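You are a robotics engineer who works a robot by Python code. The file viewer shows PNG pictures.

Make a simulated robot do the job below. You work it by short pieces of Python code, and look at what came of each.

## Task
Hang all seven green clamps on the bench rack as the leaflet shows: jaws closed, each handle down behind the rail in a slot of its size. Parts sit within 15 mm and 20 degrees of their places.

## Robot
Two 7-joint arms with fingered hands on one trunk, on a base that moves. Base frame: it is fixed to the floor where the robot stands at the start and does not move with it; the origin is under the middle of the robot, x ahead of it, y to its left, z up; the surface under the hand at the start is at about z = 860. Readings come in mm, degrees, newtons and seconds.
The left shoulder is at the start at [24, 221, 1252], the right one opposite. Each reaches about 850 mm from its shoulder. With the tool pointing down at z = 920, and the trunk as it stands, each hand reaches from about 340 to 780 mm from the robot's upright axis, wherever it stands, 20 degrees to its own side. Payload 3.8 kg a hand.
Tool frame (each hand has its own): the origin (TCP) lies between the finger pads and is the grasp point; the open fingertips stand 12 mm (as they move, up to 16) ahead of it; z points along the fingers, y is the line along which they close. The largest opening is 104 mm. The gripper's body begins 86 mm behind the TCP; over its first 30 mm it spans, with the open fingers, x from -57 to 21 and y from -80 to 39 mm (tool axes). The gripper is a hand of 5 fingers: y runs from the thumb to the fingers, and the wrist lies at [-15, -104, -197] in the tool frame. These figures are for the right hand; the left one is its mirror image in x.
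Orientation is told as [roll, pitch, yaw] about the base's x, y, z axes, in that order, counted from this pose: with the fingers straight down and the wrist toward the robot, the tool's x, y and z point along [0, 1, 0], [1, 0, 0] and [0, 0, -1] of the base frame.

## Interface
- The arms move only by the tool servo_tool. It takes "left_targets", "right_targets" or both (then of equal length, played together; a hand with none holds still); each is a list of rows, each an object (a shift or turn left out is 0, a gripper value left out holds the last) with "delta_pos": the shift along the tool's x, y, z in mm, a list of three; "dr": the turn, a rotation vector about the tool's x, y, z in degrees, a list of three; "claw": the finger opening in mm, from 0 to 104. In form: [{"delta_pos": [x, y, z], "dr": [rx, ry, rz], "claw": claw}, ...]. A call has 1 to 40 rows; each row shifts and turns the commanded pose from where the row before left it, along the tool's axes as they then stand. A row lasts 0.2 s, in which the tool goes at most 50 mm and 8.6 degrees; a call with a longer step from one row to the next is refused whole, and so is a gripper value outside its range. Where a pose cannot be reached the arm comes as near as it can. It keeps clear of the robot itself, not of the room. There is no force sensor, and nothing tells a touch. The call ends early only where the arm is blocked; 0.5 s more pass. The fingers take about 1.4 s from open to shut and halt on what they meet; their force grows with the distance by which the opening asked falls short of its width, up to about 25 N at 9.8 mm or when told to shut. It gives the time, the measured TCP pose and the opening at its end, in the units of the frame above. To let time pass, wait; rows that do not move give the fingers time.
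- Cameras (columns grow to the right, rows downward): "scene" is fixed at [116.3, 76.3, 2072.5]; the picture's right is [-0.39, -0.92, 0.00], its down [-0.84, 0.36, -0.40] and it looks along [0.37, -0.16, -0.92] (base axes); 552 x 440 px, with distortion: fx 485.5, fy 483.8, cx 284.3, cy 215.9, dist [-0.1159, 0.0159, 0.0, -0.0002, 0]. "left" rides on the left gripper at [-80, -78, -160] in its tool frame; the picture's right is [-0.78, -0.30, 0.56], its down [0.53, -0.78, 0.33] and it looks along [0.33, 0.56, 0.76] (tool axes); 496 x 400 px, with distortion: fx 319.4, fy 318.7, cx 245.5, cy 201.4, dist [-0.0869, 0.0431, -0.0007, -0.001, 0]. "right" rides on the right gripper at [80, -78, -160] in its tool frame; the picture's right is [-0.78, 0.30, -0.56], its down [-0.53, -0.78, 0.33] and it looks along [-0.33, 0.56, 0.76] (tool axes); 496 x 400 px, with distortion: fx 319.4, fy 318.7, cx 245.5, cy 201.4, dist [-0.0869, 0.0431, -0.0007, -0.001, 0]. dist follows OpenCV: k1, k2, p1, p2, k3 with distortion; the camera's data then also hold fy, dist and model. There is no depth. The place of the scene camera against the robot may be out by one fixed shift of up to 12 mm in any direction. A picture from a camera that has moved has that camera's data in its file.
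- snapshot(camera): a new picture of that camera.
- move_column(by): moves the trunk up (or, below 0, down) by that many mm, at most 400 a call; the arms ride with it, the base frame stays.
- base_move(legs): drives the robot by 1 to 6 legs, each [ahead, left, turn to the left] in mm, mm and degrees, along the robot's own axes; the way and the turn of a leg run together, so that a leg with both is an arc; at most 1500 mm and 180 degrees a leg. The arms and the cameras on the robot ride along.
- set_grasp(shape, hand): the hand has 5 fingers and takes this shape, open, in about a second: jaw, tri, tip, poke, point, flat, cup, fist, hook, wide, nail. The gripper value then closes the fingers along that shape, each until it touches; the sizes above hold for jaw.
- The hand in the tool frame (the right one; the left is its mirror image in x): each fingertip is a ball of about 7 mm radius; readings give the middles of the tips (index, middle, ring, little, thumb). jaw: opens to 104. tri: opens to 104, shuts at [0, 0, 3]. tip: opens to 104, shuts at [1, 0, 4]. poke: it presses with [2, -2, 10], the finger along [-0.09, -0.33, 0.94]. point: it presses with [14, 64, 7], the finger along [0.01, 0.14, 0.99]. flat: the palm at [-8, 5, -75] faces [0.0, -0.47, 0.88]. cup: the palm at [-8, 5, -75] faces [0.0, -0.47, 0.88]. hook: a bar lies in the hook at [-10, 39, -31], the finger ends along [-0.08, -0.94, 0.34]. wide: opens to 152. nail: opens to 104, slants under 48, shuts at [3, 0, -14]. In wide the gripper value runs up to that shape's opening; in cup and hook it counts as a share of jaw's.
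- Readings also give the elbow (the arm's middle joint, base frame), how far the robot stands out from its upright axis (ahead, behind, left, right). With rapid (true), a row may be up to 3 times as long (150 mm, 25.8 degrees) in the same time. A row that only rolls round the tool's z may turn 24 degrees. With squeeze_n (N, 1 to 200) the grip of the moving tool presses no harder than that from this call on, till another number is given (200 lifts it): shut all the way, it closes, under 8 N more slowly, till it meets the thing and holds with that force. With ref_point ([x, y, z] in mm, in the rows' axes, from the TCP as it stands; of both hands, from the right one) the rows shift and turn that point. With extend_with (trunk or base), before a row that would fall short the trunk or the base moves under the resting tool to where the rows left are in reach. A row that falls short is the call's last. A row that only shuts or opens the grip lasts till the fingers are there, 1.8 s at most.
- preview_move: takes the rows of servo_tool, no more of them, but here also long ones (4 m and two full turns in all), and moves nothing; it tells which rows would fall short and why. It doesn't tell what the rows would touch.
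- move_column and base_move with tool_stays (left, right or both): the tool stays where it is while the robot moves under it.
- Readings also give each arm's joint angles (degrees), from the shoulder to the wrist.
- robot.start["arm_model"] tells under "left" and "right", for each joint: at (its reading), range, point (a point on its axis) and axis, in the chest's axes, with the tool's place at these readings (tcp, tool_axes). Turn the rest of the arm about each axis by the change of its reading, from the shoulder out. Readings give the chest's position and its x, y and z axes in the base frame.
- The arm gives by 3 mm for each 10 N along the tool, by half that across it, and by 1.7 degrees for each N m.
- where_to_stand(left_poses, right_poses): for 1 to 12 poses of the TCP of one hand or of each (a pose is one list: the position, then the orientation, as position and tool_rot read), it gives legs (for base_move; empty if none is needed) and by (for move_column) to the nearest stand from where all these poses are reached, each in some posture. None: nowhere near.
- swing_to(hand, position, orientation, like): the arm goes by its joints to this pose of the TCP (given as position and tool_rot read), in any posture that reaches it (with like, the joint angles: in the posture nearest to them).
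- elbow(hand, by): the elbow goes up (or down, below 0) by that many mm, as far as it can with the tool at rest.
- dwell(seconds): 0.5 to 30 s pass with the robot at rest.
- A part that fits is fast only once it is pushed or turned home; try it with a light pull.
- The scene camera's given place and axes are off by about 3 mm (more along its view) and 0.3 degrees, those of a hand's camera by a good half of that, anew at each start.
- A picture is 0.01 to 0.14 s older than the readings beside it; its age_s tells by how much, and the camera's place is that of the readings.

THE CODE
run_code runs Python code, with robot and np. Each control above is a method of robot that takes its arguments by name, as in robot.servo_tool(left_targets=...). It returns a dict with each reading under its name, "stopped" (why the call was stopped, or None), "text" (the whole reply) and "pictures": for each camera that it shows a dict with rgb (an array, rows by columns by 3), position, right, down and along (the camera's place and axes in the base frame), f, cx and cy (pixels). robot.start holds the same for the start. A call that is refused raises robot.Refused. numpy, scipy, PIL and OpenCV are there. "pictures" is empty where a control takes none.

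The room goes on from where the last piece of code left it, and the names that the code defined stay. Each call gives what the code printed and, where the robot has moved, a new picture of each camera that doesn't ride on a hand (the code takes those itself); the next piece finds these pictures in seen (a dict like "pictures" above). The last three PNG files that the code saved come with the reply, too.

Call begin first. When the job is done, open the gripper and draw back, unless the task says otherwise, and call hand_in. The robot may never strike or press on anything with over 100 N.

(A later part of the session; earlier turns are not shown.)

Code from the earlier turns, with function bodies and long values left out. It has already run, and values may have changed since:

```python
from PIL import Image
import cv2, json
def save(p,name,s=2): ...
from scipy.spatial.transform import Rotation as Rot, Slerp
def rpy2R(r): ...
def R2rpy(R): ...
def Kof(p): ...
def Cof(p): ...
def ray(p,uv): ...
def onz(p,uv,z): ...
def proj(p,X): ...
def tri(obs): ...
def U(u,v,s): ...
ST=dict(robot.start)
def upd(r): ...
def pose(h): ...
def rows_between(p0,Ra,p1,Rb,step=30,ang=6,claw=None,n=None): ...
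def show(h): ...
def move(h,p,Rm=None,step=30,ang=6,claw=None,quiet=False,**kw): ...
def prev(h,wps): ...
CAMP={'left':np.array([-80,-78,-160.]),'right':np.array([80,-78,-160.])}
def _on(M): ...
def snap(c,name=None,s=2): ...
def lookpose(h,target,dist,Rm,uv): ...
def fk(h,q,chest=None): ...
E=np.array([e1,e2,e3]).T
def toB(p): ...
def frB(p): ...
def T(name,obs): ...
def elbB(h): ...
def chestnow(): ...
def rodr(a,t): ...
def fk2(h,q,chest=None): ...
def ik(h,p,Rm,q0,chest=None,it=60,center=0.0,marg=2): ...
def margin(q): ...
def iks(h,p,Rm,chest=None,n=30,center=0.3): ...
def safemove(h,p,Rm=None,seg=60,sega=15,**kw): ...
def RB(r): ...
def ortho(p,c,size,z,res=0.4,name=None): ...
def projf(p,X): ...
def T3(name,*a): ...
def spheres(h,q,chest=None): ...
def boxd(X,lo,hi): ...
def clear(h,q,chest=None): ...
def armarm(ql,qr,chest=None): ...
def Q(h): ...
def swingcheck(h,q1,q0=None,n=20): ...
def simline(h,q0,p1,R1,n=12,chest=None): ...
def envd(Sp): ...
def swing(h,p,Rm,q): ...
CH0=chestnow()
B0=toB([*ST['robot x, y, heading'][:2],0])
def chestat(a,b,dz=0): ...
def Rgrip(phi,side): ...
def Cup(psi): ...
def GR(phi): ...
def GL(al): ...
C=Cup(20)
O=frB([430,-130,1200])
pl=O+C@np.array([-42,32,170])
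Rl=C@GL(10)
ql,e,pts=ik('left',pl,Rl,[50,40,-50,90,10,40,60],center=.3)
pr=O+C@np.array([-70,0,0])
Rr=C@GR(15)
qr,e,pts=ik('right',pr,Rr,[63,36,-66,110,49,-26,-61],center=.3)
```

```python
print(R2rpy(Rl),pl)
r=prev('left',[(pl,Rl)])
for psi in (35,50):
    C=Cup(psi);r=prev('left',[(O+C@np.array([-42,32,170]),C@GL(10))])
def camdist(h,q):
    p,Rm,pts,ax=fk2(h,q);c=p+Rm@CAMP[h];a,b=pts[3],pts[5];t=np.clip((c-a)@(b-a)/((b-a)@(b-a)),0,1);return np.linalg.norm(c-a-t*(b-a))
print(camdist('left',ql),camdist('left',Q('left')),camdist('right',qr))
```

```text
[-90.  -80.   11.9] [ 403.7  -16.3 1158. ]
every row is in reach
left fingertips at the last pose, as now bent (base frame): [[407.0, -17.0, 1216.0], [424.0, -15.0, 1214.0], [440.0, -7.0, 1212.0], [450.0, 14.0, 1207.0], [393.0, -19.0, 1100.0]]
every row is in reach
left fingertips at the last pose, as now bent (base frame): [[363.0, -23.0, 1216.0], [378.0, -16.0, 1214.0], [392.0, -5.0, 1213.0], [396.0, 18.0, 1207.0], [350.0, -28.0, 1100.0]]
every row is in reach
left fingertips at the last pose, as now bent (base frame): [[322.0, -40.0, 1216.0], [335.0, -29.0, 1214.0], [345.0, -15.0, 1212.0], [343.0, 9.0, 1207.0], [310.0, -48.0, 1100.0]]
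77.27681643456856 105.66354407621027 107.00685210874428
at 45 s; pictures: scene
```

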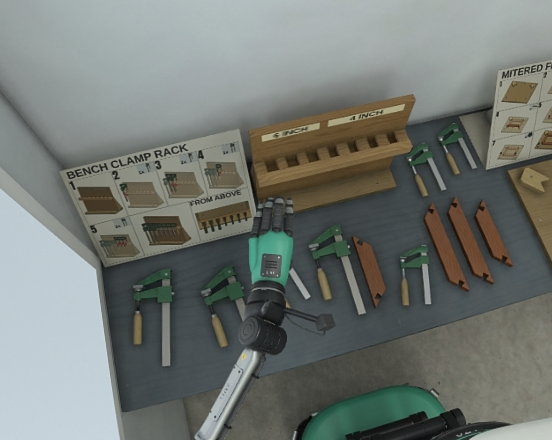

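```python
C=Cup(25);O=frB([430,-150,1200])
pl=O+C@np.array([-42,32,150]);Rl=C@GL(10)
ok=safemove('left',pl,Rl,seg=60,sega=18);print(ok,elbB('left'))
pr=O+C@np.array([-70,0,0]);Rr=C@GR(15)
qr,e,pts=ik('right',pr,Rr,[63,36,-66,110,49,-26,-61],center=.3);print(qr,e,toB(pts[3]))
if ok and swingcheck('right',qr)>30: swing('right',pr,Rr,qr)
snap('left','l',2);snap('right','r',2);
```

```text
left [ 393.8  -56.  1156.5] [-88.7 -80.1  15.8] gap 104.0 q [ 20.5  55.1 -26.8  91.7  16.4  55.4  65.4] elb [  25.4  247.4 1090.6] t 48.9
   err [ 2.2  0.3 -1.5] 0.3
True [  -9.7  248.5 1090.6]
[ 69.3  41.9 -72.5 108.7  73.2 -18.6 -80. ] 1.173486658460944e-05 [ 132.5 -602.5 1165.5]
{'table': 114, 'rack': 133} arm-arm 93 tcp box [ 218.8 -684.7 1008.5] [ 444.7 -150.  1199.9]
right [ 405.7 -209.7 1129. ] [-75.1  -0.2 107.1] gap 103.7 q [ 68.1  41.6 -71.3 108.3  74.6 -18.9 -82.2] elb [  43.1 -614.2 1165.7] t 53.3
at 53 s; pictures: scene, l.png, r.png
```

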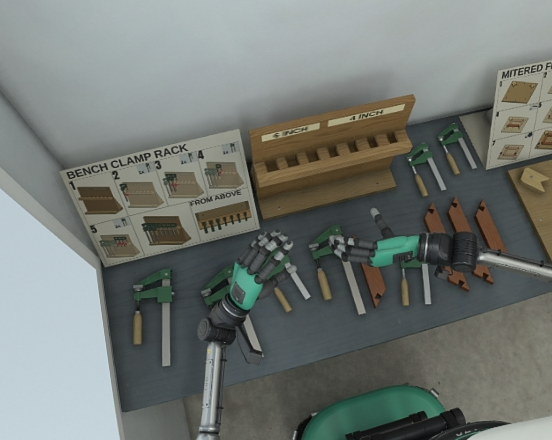

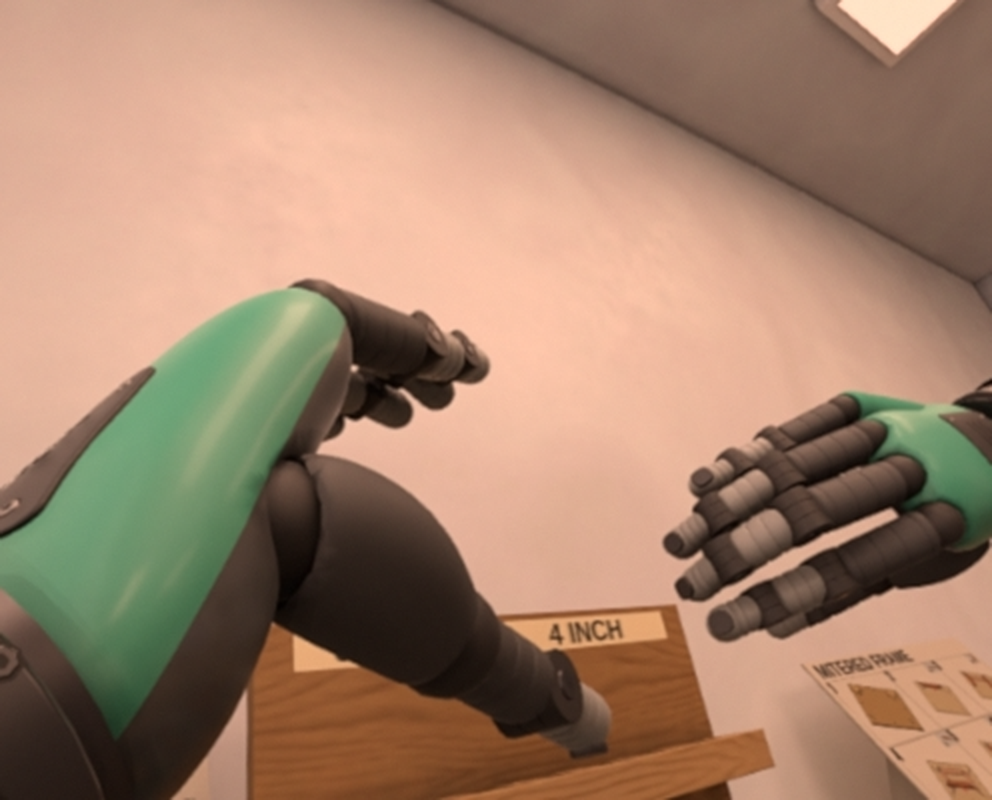

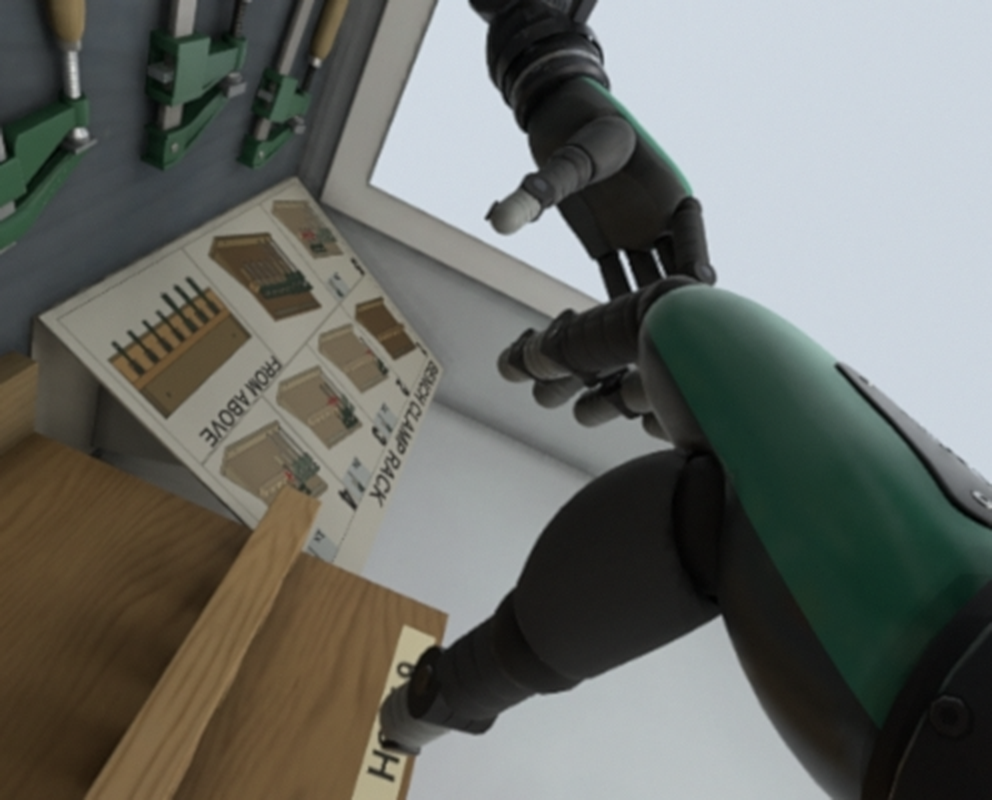

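```python
def grip(h,c,**kw):
    r=upd(robot.servo_tool(**{h+'_targets':[{'claw':float(c)}]},**kw));return r
def tips(h): print(h,ST[h+'_shape'],ST[h+'_finger_gap'],ST[h+'_fingertips'])
def crop(p,box,s=4):
    im=Image.fromarray(p['rgb']).crop(box);return np.array(im.resize((im.width*s,im.height*s),Image.LANCZOS))
ims=[];ims2=[]
for sh in('jaw','tri'):
    upd(robot.set_grasp(shape=sh,hand='right'));tips('right')
    for c in(70,40,20,5):
        grip('right',c);tips('right')
        if c in(40,5):
            ims.append(crop(snap('scene'),(310,190,430,290),6));ims2.append(crop(snap('left'),(300,160,496,360),3))
Image.fromarray(np.vstack([np.hstack(ims[:2]),np.hstack(ims[2:])])).save('a.png')
Image.fromarray(np.vstack([np.hstack(ims2[:2]),np.hstack(ims2[2:])])).save('b.png')
snap('right','r',2);
```

```text
right jaw 103.7 [[6.8, 57.8, 2.3], [-11.1, 59.2, 3.4], [-28.2, 58.8, 0.0], [-42.8, 57.4, -19.3], [-0.1, -59.2, 2.2]]
right jaw 72.3 [[5.4, 41.9, 4.4], [-10.7, 42.1, 4.0], [-26.9, 43.1, 0.0], [-43.1, 43.7, -13.1], [-0.2, -41.4, 3.3]]
right jaw 39.8 [[5.6, 26.5, 4.0], [-10.9, 27.8, 4.0], [-26.6, 27.1, -0.2], [-43.5, 29.5, -11.8], [-0.5, -28.0, 2.5]]
right jaw 19.3 [[5.2, 17.3, 3.7], [-10.1, 17.4, 3.4], [-27.2, 18.2, -0.3], [-43.2, 20.3, -11.6], [-0.8, -17.8, 2.3]]
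right jaw 5.3 [[5.9, 8.8, 4.4], [-10.2, 9.6, 3.6], [-27.2, 11.2, -0.1], [-42.5, 12.7, -11.8], [0.6, -10.1, 2.2]]
right tri 96.4 [[9.1, 56.9, 2.4], [-9.3, 55.6, 3.7], [-25.0, -8.1, -51.2], [-36.4, -9.5, -58.0], [0.1, -59.0, 1.9]]
right tri 69.5 [[8.7, 43.2, 4.6], [-8.8, 41.7, 4.1], [-25.4, -7.3, -55.5], [-36.2, -8.8, -62.3], [-0.6, -40.8, 2.4]]
right tri 39.4 [[9.6, 27.3, 4.5], [-9.4, 27.2, 3.3], [-25.0, -6.8, -56.2], [-36.2, -8.8, -62.3], [0.6, -27.5, 3.0]]
right tri 17.5 [[9.1, 16.5, 3.9], [-9.0, 16.2, 3.8], [-25.0, -6.8, -56.2], [-37.2, -8.4, -61.9], [0.2, -15.5, 3.3]]
right tri 5.0 [[9.2, 9.8, 4.6], [-9.3, 9.0, 4.4], [-25.3, -7.0, -55.3], [-35.2, -7.7, -62.2], [-0.4, -9.7, 3.3]]
at 65 s; pictures: scene, a.png, b.png, r.png
```

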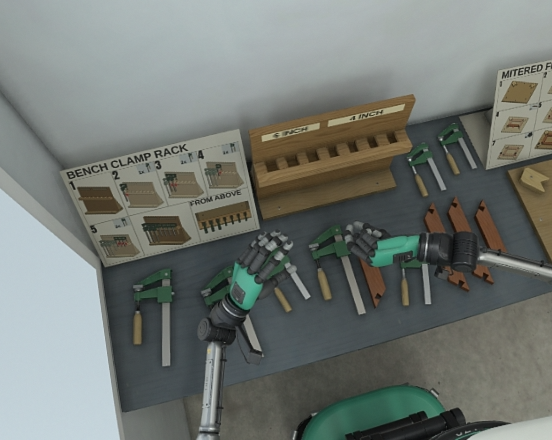

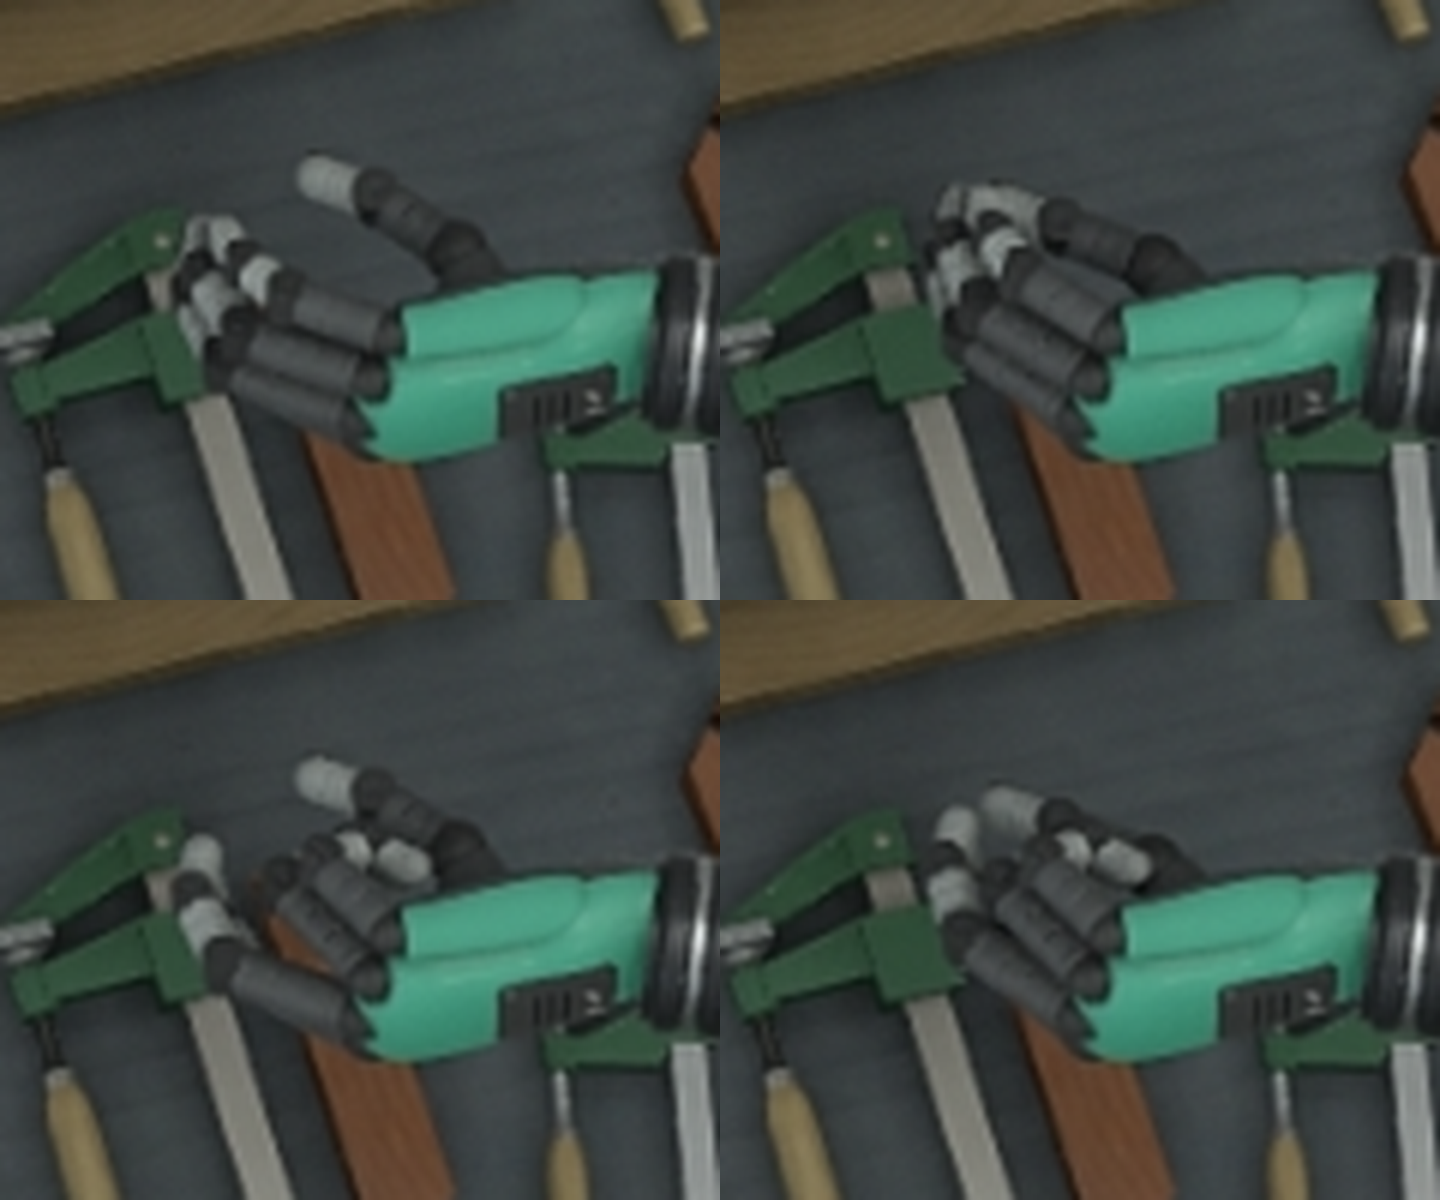

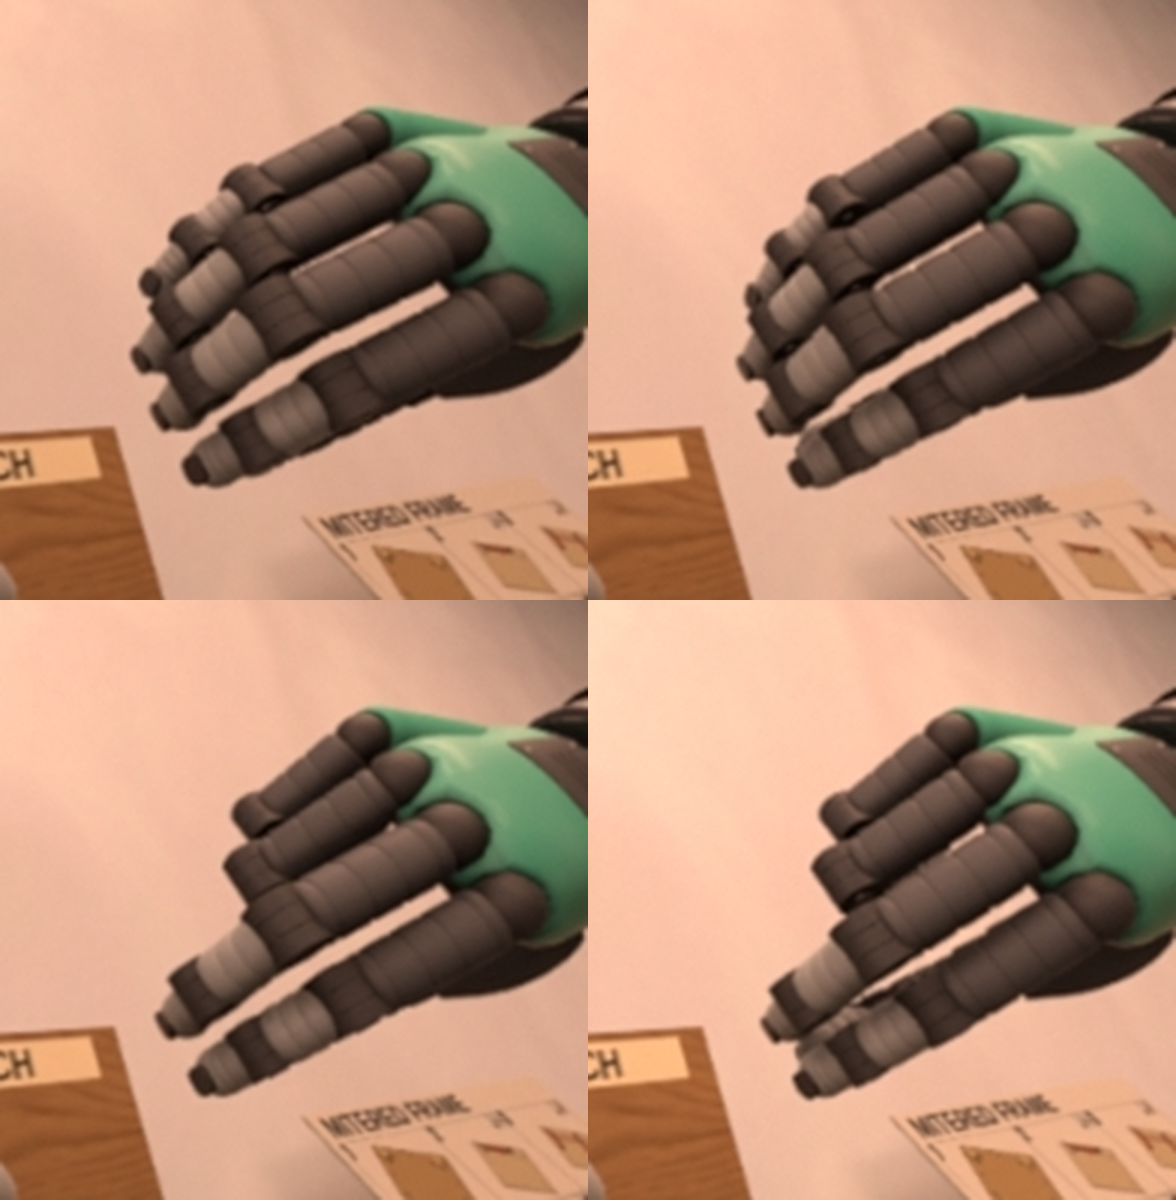

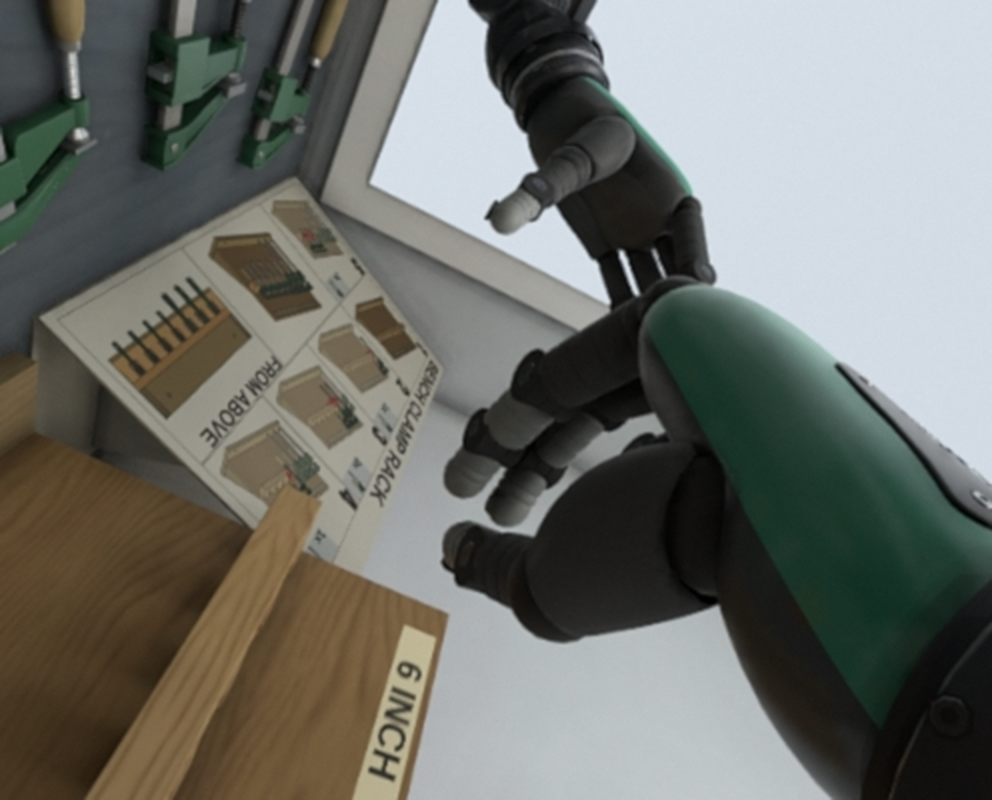

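```python
def Cflat(yaw):
    s=np.radians(yaw);u=np.array([np.cos(s),np.sin(s),0]);v=np.array([-np.sin(s),np.cos(s),0]);return E@np.array([u,v,[0,0,1.]]).T
grip('right',40)
safemove('right',frB([400,-380,1130]),Cup(5)@GR(0),seg=120)
upd(robot.set_grasp(shape='tri',hand='left'));grip('left',72);tips('left')
Cc=Cflat(-0.65);Oc=frB([546,-166,869])
pg=Oc+Cc@np.array([-45,39,4]);Rg=Cc@GL(12)
qa=simline('left',Q('left'),frB([450,-60,1080]),RB([0,-40,-20]))
qa=simline('left',qa,pg+[0,0,70],Rg);qa=simline('left',qa,pg,Rg)
r=prev('left',[(frB([450,-60,1080]),RB([0,-40,-20])),(pg+[0,0,70],Rg),(pg,Rg)])
```

```text
right [ 342.8 -432.8 1129.9] [-89.9  -0.3  86.6] gap 38.5 q [  9.3  71.4 -21.1 127.9  34.8  -0.7 -57.5] elb [-146.6 -688.6 1152.3] t 69.0
   err [ 0.3 -0.2 -0.1] 0.4
left tri 71.9 [[-8.6, 42.0, 4.6], [8.9, 43.4, 4.9], [24.9, -7.4, -55.3], [35.5, -7.7, -62.4], [-0.1, -42.9, 3.0]]
left line: q [ 33.1  55.4 -38.3 120.4  14.9 -37.   48.3] err 0.0 margin 24 clear (111, 'lwall') elbow [  22.1  244.8 1108.3]
left line: q [ 53.2  15.9 -49.9  78.1  16.6 -81.   53.2] err 0.0 margin 25 clear (50, 'rack') elbow [ 144.6   72.9 1084.7]
left line: q [ 49.2  14.5 -52.4  71.3  13.2 -71.9  55.5] err 0.1 margin 35 clear (-19, 'table') elbow [ 132.6   65.3 1066.9]
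every row is in reach
left fingertips at the last pose, as now bent (base frame): [[519.0, -203.0, 871.0], [519.0, -185.0, 871.0], [468.0, -171.0, 930.0], [466.0, -160.0, 937.0], [433.0, -199.0, 872.0]]
at 71 s; pictures: scene
```

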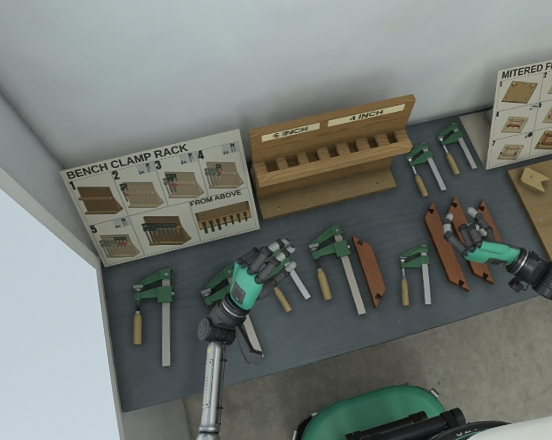

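```python
ok=safemove('left',frB([450,-60,1080]),RB([0,-40,-20]),seg=70,sega=25) and safemove('left',pg+[0,0,50],Rg,seg=100,sega=25)
p=snap('left','l',2)
def tipsW(h):
    p,Rm=pose(h);return np.array(ST[h+'_fingertips'])@Rm.T+p
def mark(im,c,size,res,X,r=7,col=(255,0,0)):
    for x in np.atleast_2d(X):
        b=toB(x);cv2.circle(im,(int(round((c[1]+size[1]/2-b[1])/res)),int(round((c[0]+size[0]/2-b[0])/res))),int(r/res),col,1)
    return im
im=ortho(p,(480,-130),(180,160),875,res=.2);mark(im,(480,-130),(180,160),.2,tipsW('left')[[0,1,4]]);Image.fromarray(im).save('o.png')
```

```text
left [ 406.5  -77.9 1133.5] [-33.1 -69.3 -25.7] gap 72.3 q [ 14.6  61.9 -23.5 105.9  17.5  28.5  58.4] elb [   4.4  269.5 1114. ] t 72.4
   err [-1.7  0.2  2.5] 0.2
left [ 436.4 -124.2 1078.8] [ -0.2 -39.9 -27.9] gap 72.3 q [ 32.4  55.3 -37.8 120.7  14.7 -37.1  48.3] elb [  55.2  240.3 1104.2] t 74.8
   err [-0.7 -1.4 -1.2] 0.2
left [ 480.  -193.4  920.9] [ 0.  -0.2  3.3] gap 72.3 q [ 51.3  15.6 -49.7  76.7  14.9 -78.3  53.3] elb [ 150.9   50.6 1074.4] t 78.3
   err [ 1.4  2.5 -2.1] 0.2
at 78 s; pictures: scene, l.png, o.png
```

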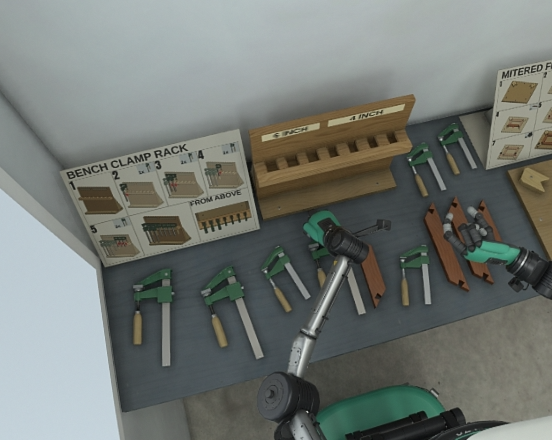

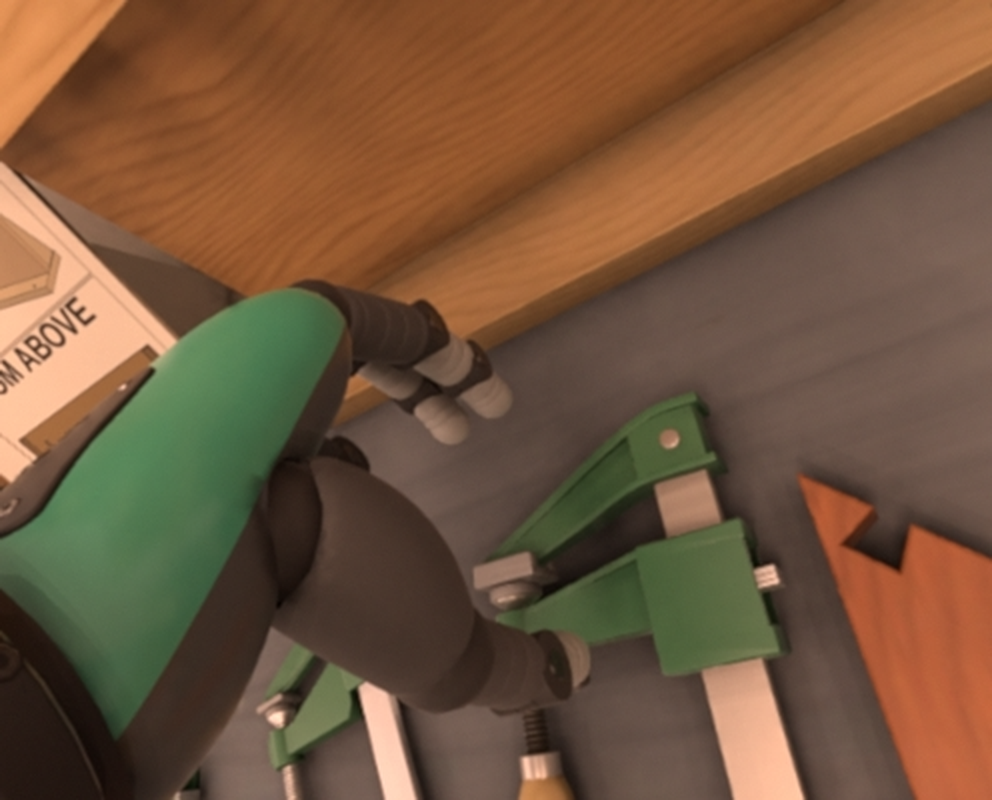

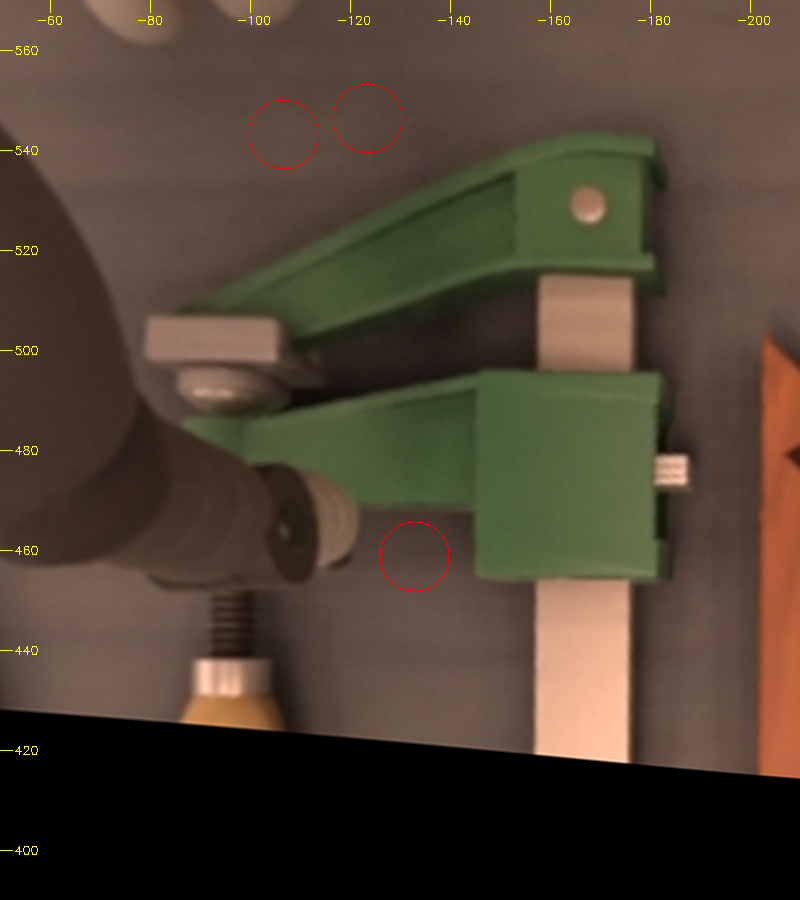

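```python
def rel(h,d,rv=(0,0,0),step=15,ang=4,claw=None,ref=None,**kw):
    "relative move; d, rv in bench axes; ref: world point to turn about"
    p0,Ra=pose(h);Rw=Rot.from_rotvec(frB(rv),degrees=True).as_matrix()
    p1=p0+frB(d)+((np.eye(3)-Rw)@(np.array(ref)-p0) if ref is not None else 0)
    rows=rows_between(p0,Ra,p1,Rw@Ra,step,ang,claw)
    r=upd(robot.servo_tool(**{h+'_targets':rows},**kw));p2,Rb=pose(h)
    print(h,'B',toB(p2),np.array(ST[h+'_tool_rot']),'gap',ST[h+'_finger_gap'],'err',toB(p2-p1));return r
print(toB(np.array(p['position'])-pose('left')[1]@np.array([-80,-78,-160.])),toB(pose('left')[0]))
rel('left',[-4.5,0,-30]);rel('left',[0,0,-18],step=6)
p=snap('left','l',2)
im=ortho(p,(480,-130),(180,160),869,res=.2);mark(im,(480,-130),(180,160),.2,tipsW('left')[[0,1,4]]);Image.fromarray(im).save('o.png');print(tipsW('left')@E)
```

```text
[ 503.  -124.1  921.5] [ 502.5 -123.8  920.9]
left B [ 498.2 -124.9  891.7] [ 0.  -0.3  3.3] gap 72.3 err [ 0.2 -1.   0.8]
left B [ 499.5 -125.2  873.7] [ 0.  -0.3  3.3] gap 72.3 err [ 1.4 -0.3  0. ]
[[ 542.8 -125.5  870. ]
 [ 540.3 -107.9  869. ]
 [ 487.1 -102.3  929. ]
 [ 484.6  -92.   936.1]
 [ 455.9 -134.1  870.6]]
at 80 s; pictures: scene, l.png, o.png
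```

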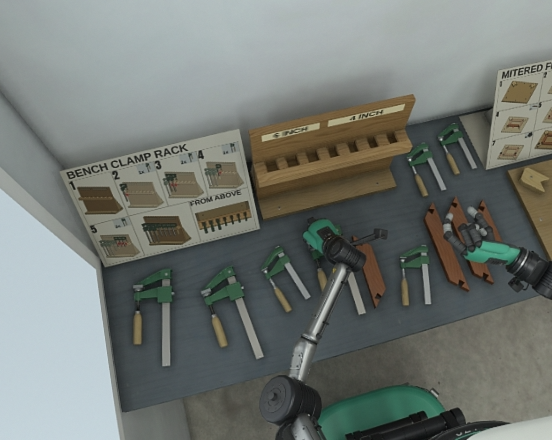

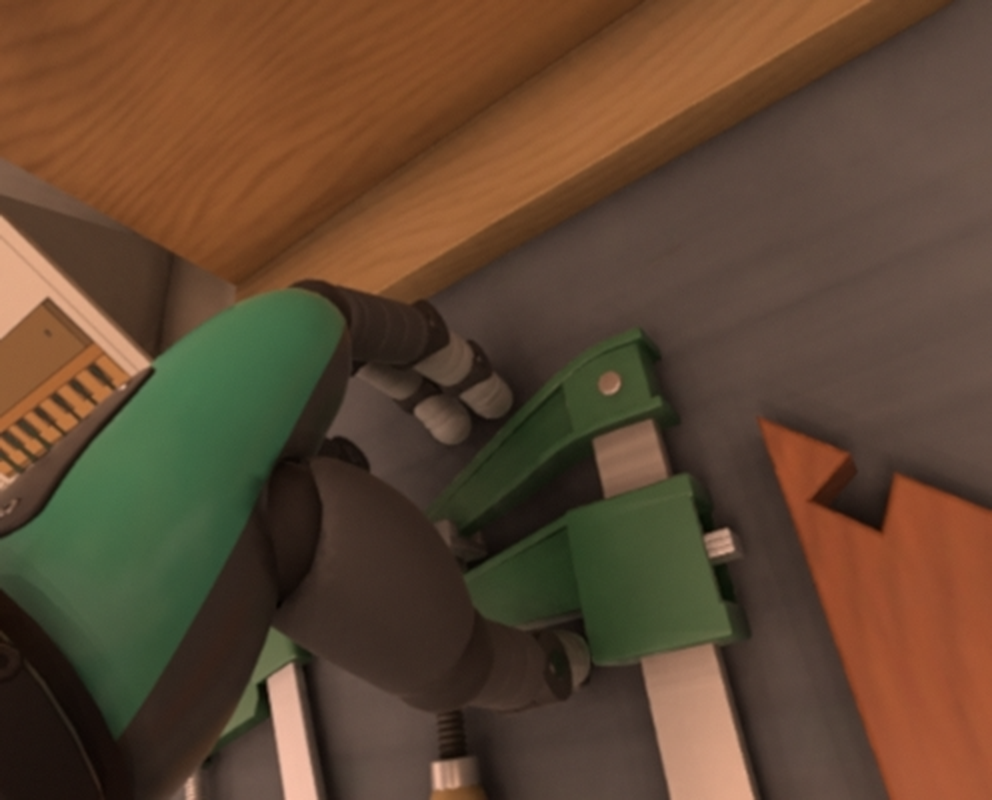

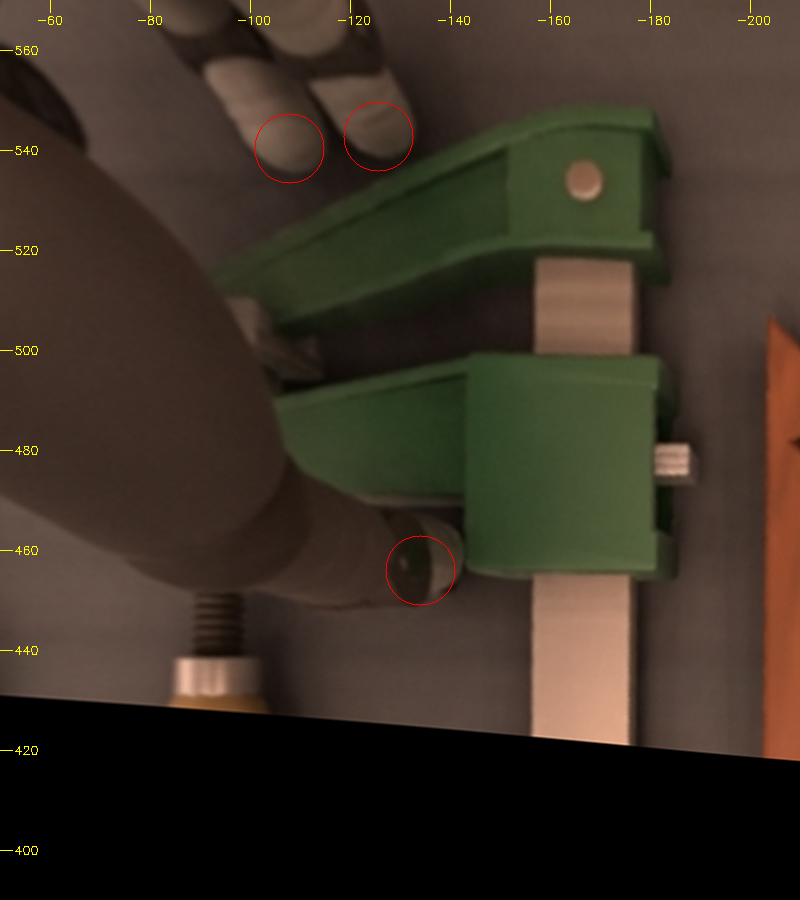

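```python
rel('left',[0,0,-1])
grip('left',0,squeeze_n=7);tips('left')
grip('left',0,squeeze_n=200);tips('left')
a=snap('left')
rel('left',[0,0,16],step=4);tips('left')
b=snap('left')
def pair(ps,name,s=2): Image.fromarray(np.hstack([np.array(Image.fromarray(p['rgb']).resize((p['rgb'].shape[1]*s*400//p['rgb'].shape[0],400*s),Image.LANCZOS)) for p in ps])).save(name+'.png')
pair([a,b],'a')
```

```text
left B [ 499.7 -125.3  872.4] [ 0.  -0.3  3.3] gap 72.3 err [ 0.2 -0.2 -0.3]
left tri 50.8 [[-9.5, 32.2, 4.1], [7.2, 27.9, 4.2], [23.4, -7.1, -62.0], [35.9, -6.9, -67.4], [-0.4, -38.2, 3.4]]
left tri 46.2 [[-8.7, 31.4, 4.0], [7.9, 27.3, 3.9], [25.6, -4.0, -64.8], [36.9, -4.9, -70.1], [-0.2, -36.7, 2.6]]
left B [ 498.2 -123.9  890.6] [-0.1 -0.2  3.3] gap 44.5 err [-0.3  1.1  1.5]
left tri 44.5 [[-8.7, 31.4, 4.0], [7.9, 27.3, 3.9], [25.6, -4.0, -64.8], [36.9, -4.9, -70.1], [-0.2, -36.7, 2.6]]
at 85 s; pictures: scene, a.png
```

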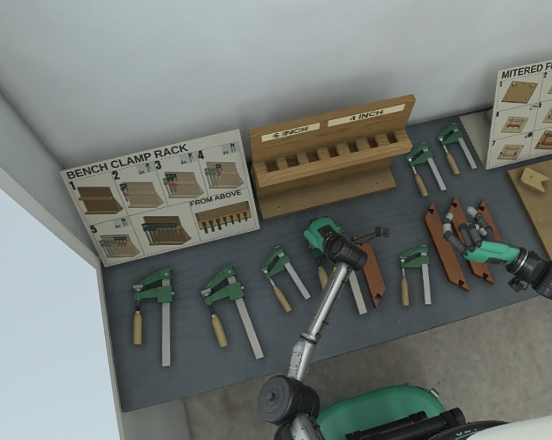

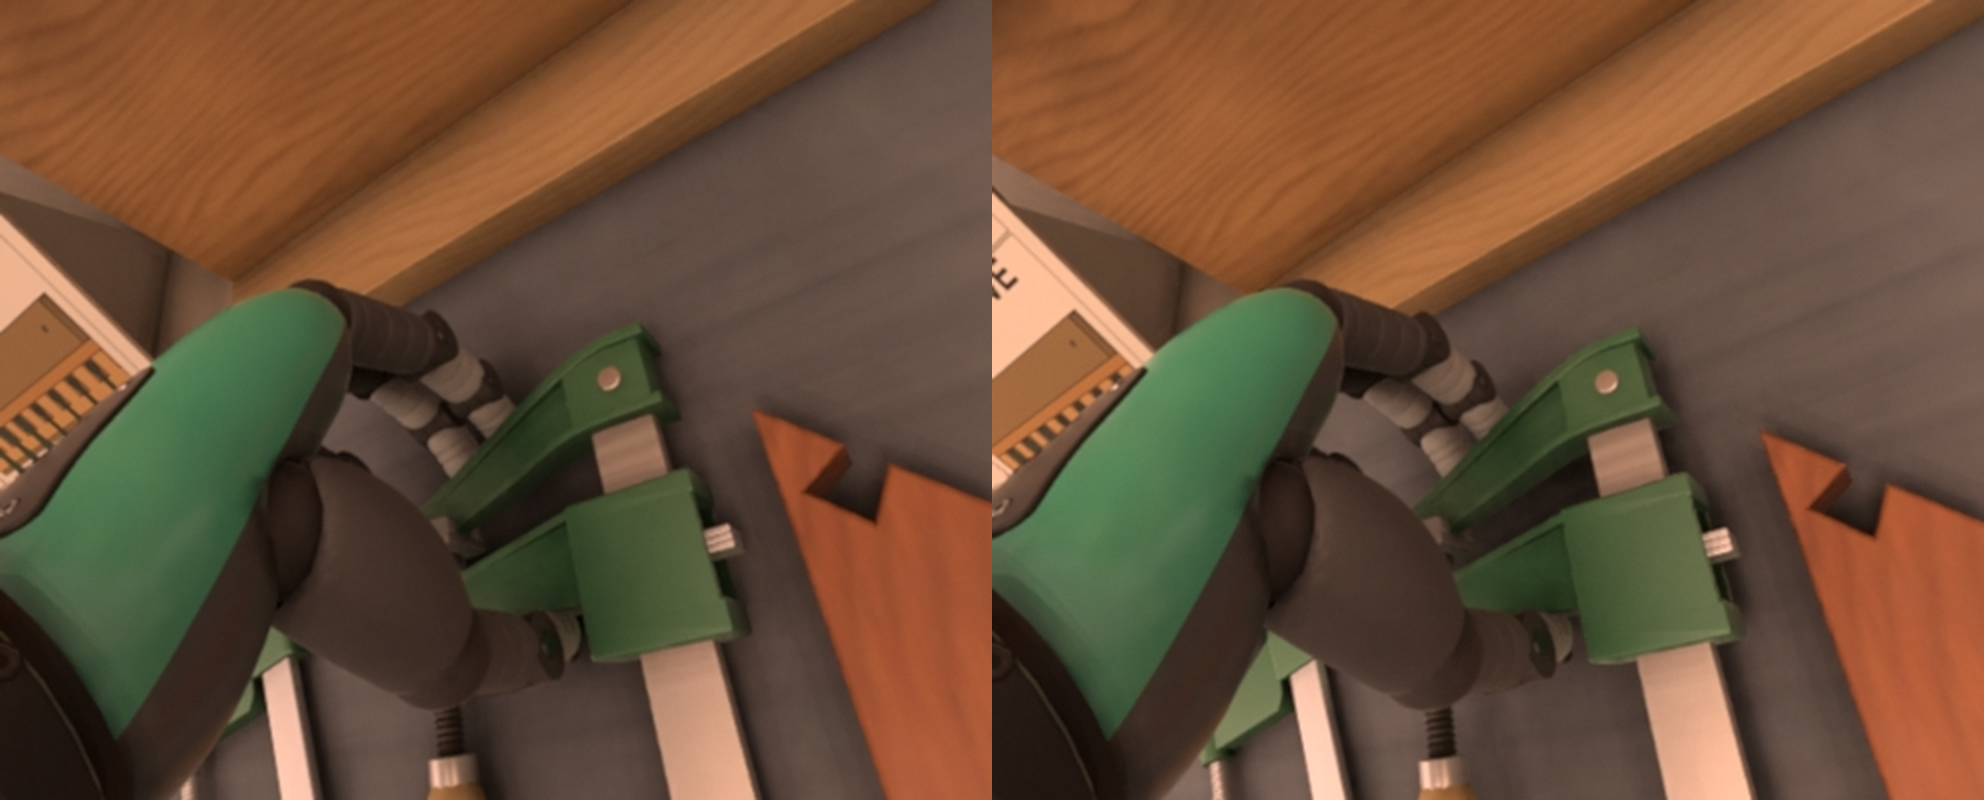

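```python
rel('left',[-10,0,70],step=12);a=snap('left');tips('left')
C=Cup(25);O=frB([430,-150,1220])
plh=O+C@np.array([-45,39,4]);Rlh=C@GL(12)
p0,Ra=pose('left');Rmid=Ra@Rot.from_rotvec(Rot.from_matrix(Ra.T@Rlh).as_rotvec()*.45).as_matrix()
pmid=frB([460,-115,1100])
qa=simline('left',Q('left'),pmid,Rmid);qa=simline('left',qa,plh,Rlh);print(armarm(qa,Q('right')))
r=prev('left',[(pmid,Rmid),(plh,Rlh)])
pair([b,a],'a')
```

```text
left B [ 488.2 -125.1  960.3] [ 0.  -0.2  3.3] gap 43.6 err [-0.  -1.1 -0.3]
left tri 43.6 [[-8.7, 31.4, 4.0], [7.9, 27.3, 3.9], [25.6, -4.0, -64.8], [36.9, -4.9, -70.1], [-0.6, -36.8, 3.1]]
left line: q [ 33.4  42.  -32.3 116.   26.4 -42.3  49.3] err 0.0 margin 28 clear (67, 'rack') elbow [  48.8  197.3 1068.8]
left line: q [ 45.7  42.8 -52.7  84.9  28.5  44.3  51.7] err 0.0 margin 28 clear (113, 'rack') elbow [  81.3  194.9 1095.7]
199.31452882724335
every row is in reach
left fingertips at the last pose, as now bent (base frame): [[440.0, -199.0, 1206.0], [455.0, -194.0, 1199.0], [444.0, -125.0, 1165.0], [454.0, -117.0, 1162.0], [433.0, -200.0, 1138.0]]
at 86 s; pictures: scene, a.png
```

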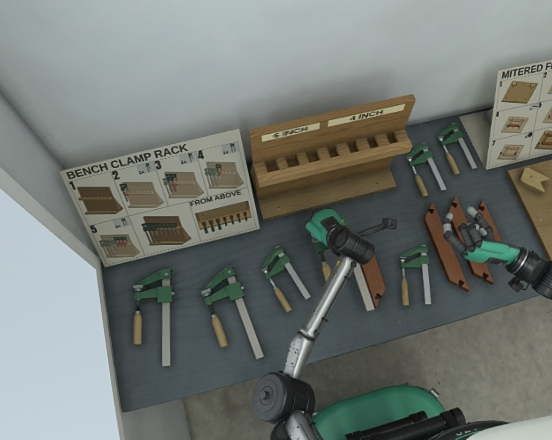

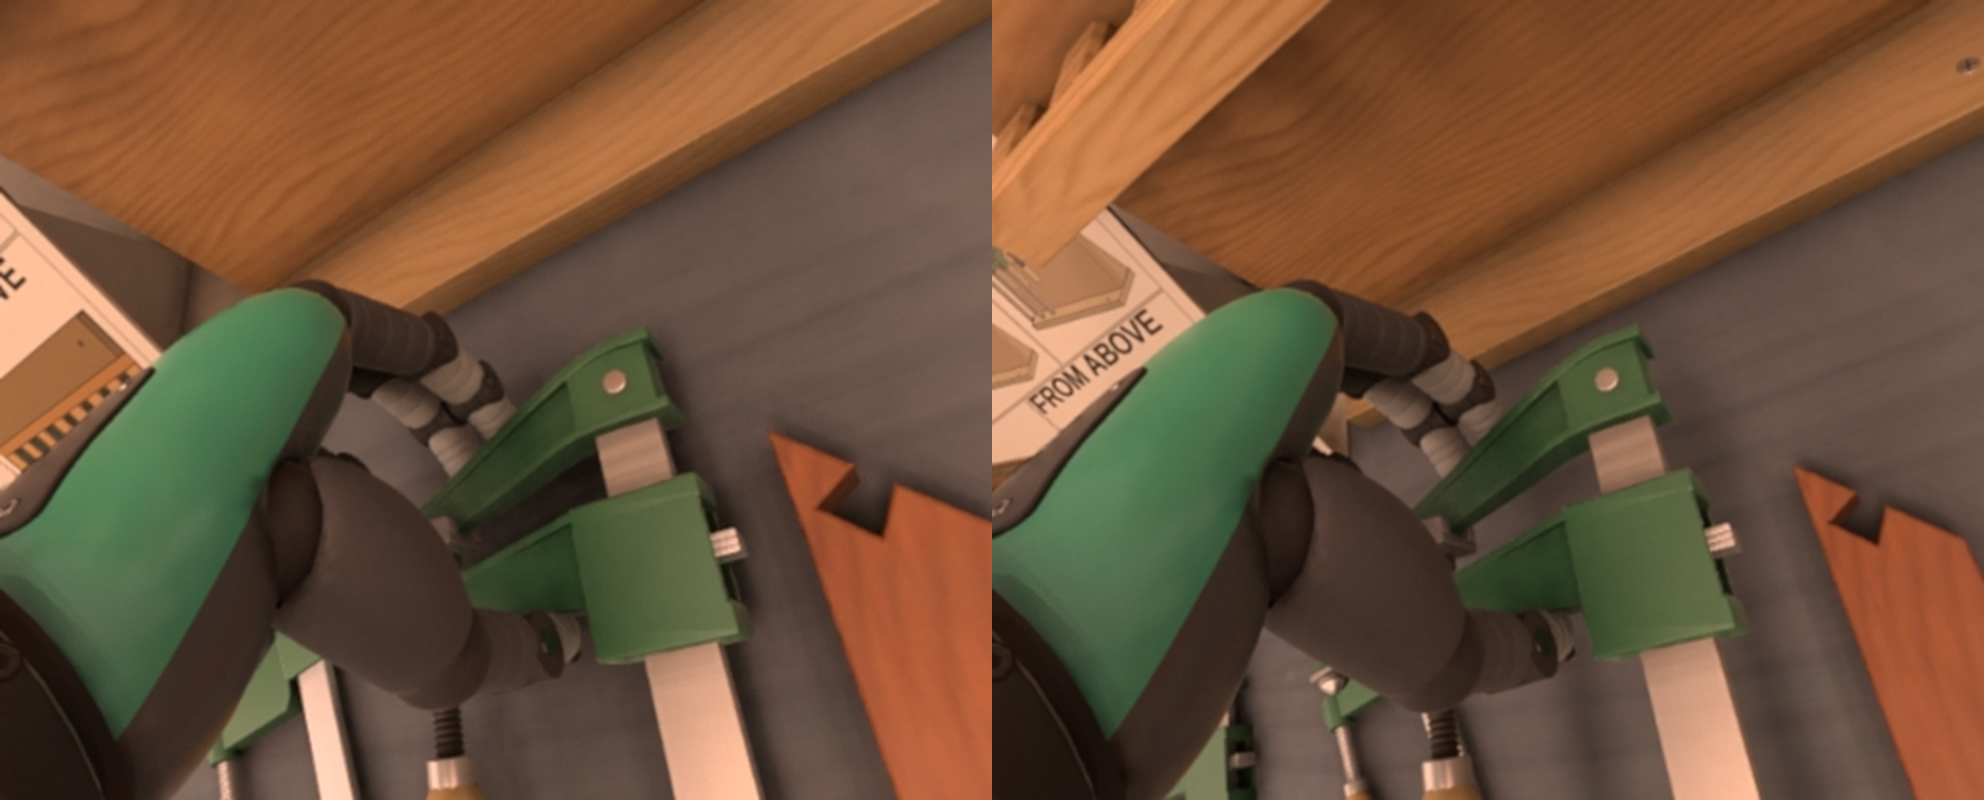

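```python
move('left',pmid,Rmid,step=22,ang=5);print(elbB('left'))
move('left',plh,Rlh,step=22,ang=5);print(elbB('left'));tips('left')
prh=O+C@np.array([-107,-75,-5]);Rrh=C@GR(0)
qa=simline('right',Q('right'),prh,Rrh);print(armarm(Q('left'),qa))
r=prev('right',[(prh,Rrh)])
a=snap('left');b=snap('right');pair([a,b],'a')
```

```text
left [ 440.1 -178.7 1097.9] [-25.5 -34.2 -12.6] gap 43.3 q [ 34.1  42.4 -33.  115.7  27.  -42.3  49.4] elb [  76.5  189.5 1073.5] t 88.7
   err [ 0.9 -0.  -2.1] 0.5
[  49.   198.4 1073.5]
left [ 439.2 -195.6 1176.1] [-90.6 -78.2  17.4] gap 42.7 q [ 44.5  42.2 -50.9  85.3  26.7  43.7  52.5] elb [ 104.3  178.7 1090.3] t 91.7
   err [-1.5 -1.7  1.1] 0.3
[  78.1  191.6 1090.3]
left tri 42.7 [[-8.1, 28.6, 3.7], [9.6, 25.4, 4.0], [25.6, -4.0, -64.8], [36.9, -4.9, -70.1], [-0.8, -38.0, 3.0]]
right line: q [ 48.1  53.4 -65.  123.5  35.8  -3.6 -63.6] err 0.0 margin 16 clear (127, 'table') elbow [  60.  -646.6 1123.6]
72.85755310629881
every row is in reach
right fingertips at the last pose, as now bent (base frame): [[330.0, -209.0, 1105.0], [330.0, -209.0, 1123.0], [283.0, -258.0, 1139.0], [277.0, -261.0, 1150.0], [345.0, -262.0, 1114.0]]
at 92 s; pictures: scene, a.png
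```

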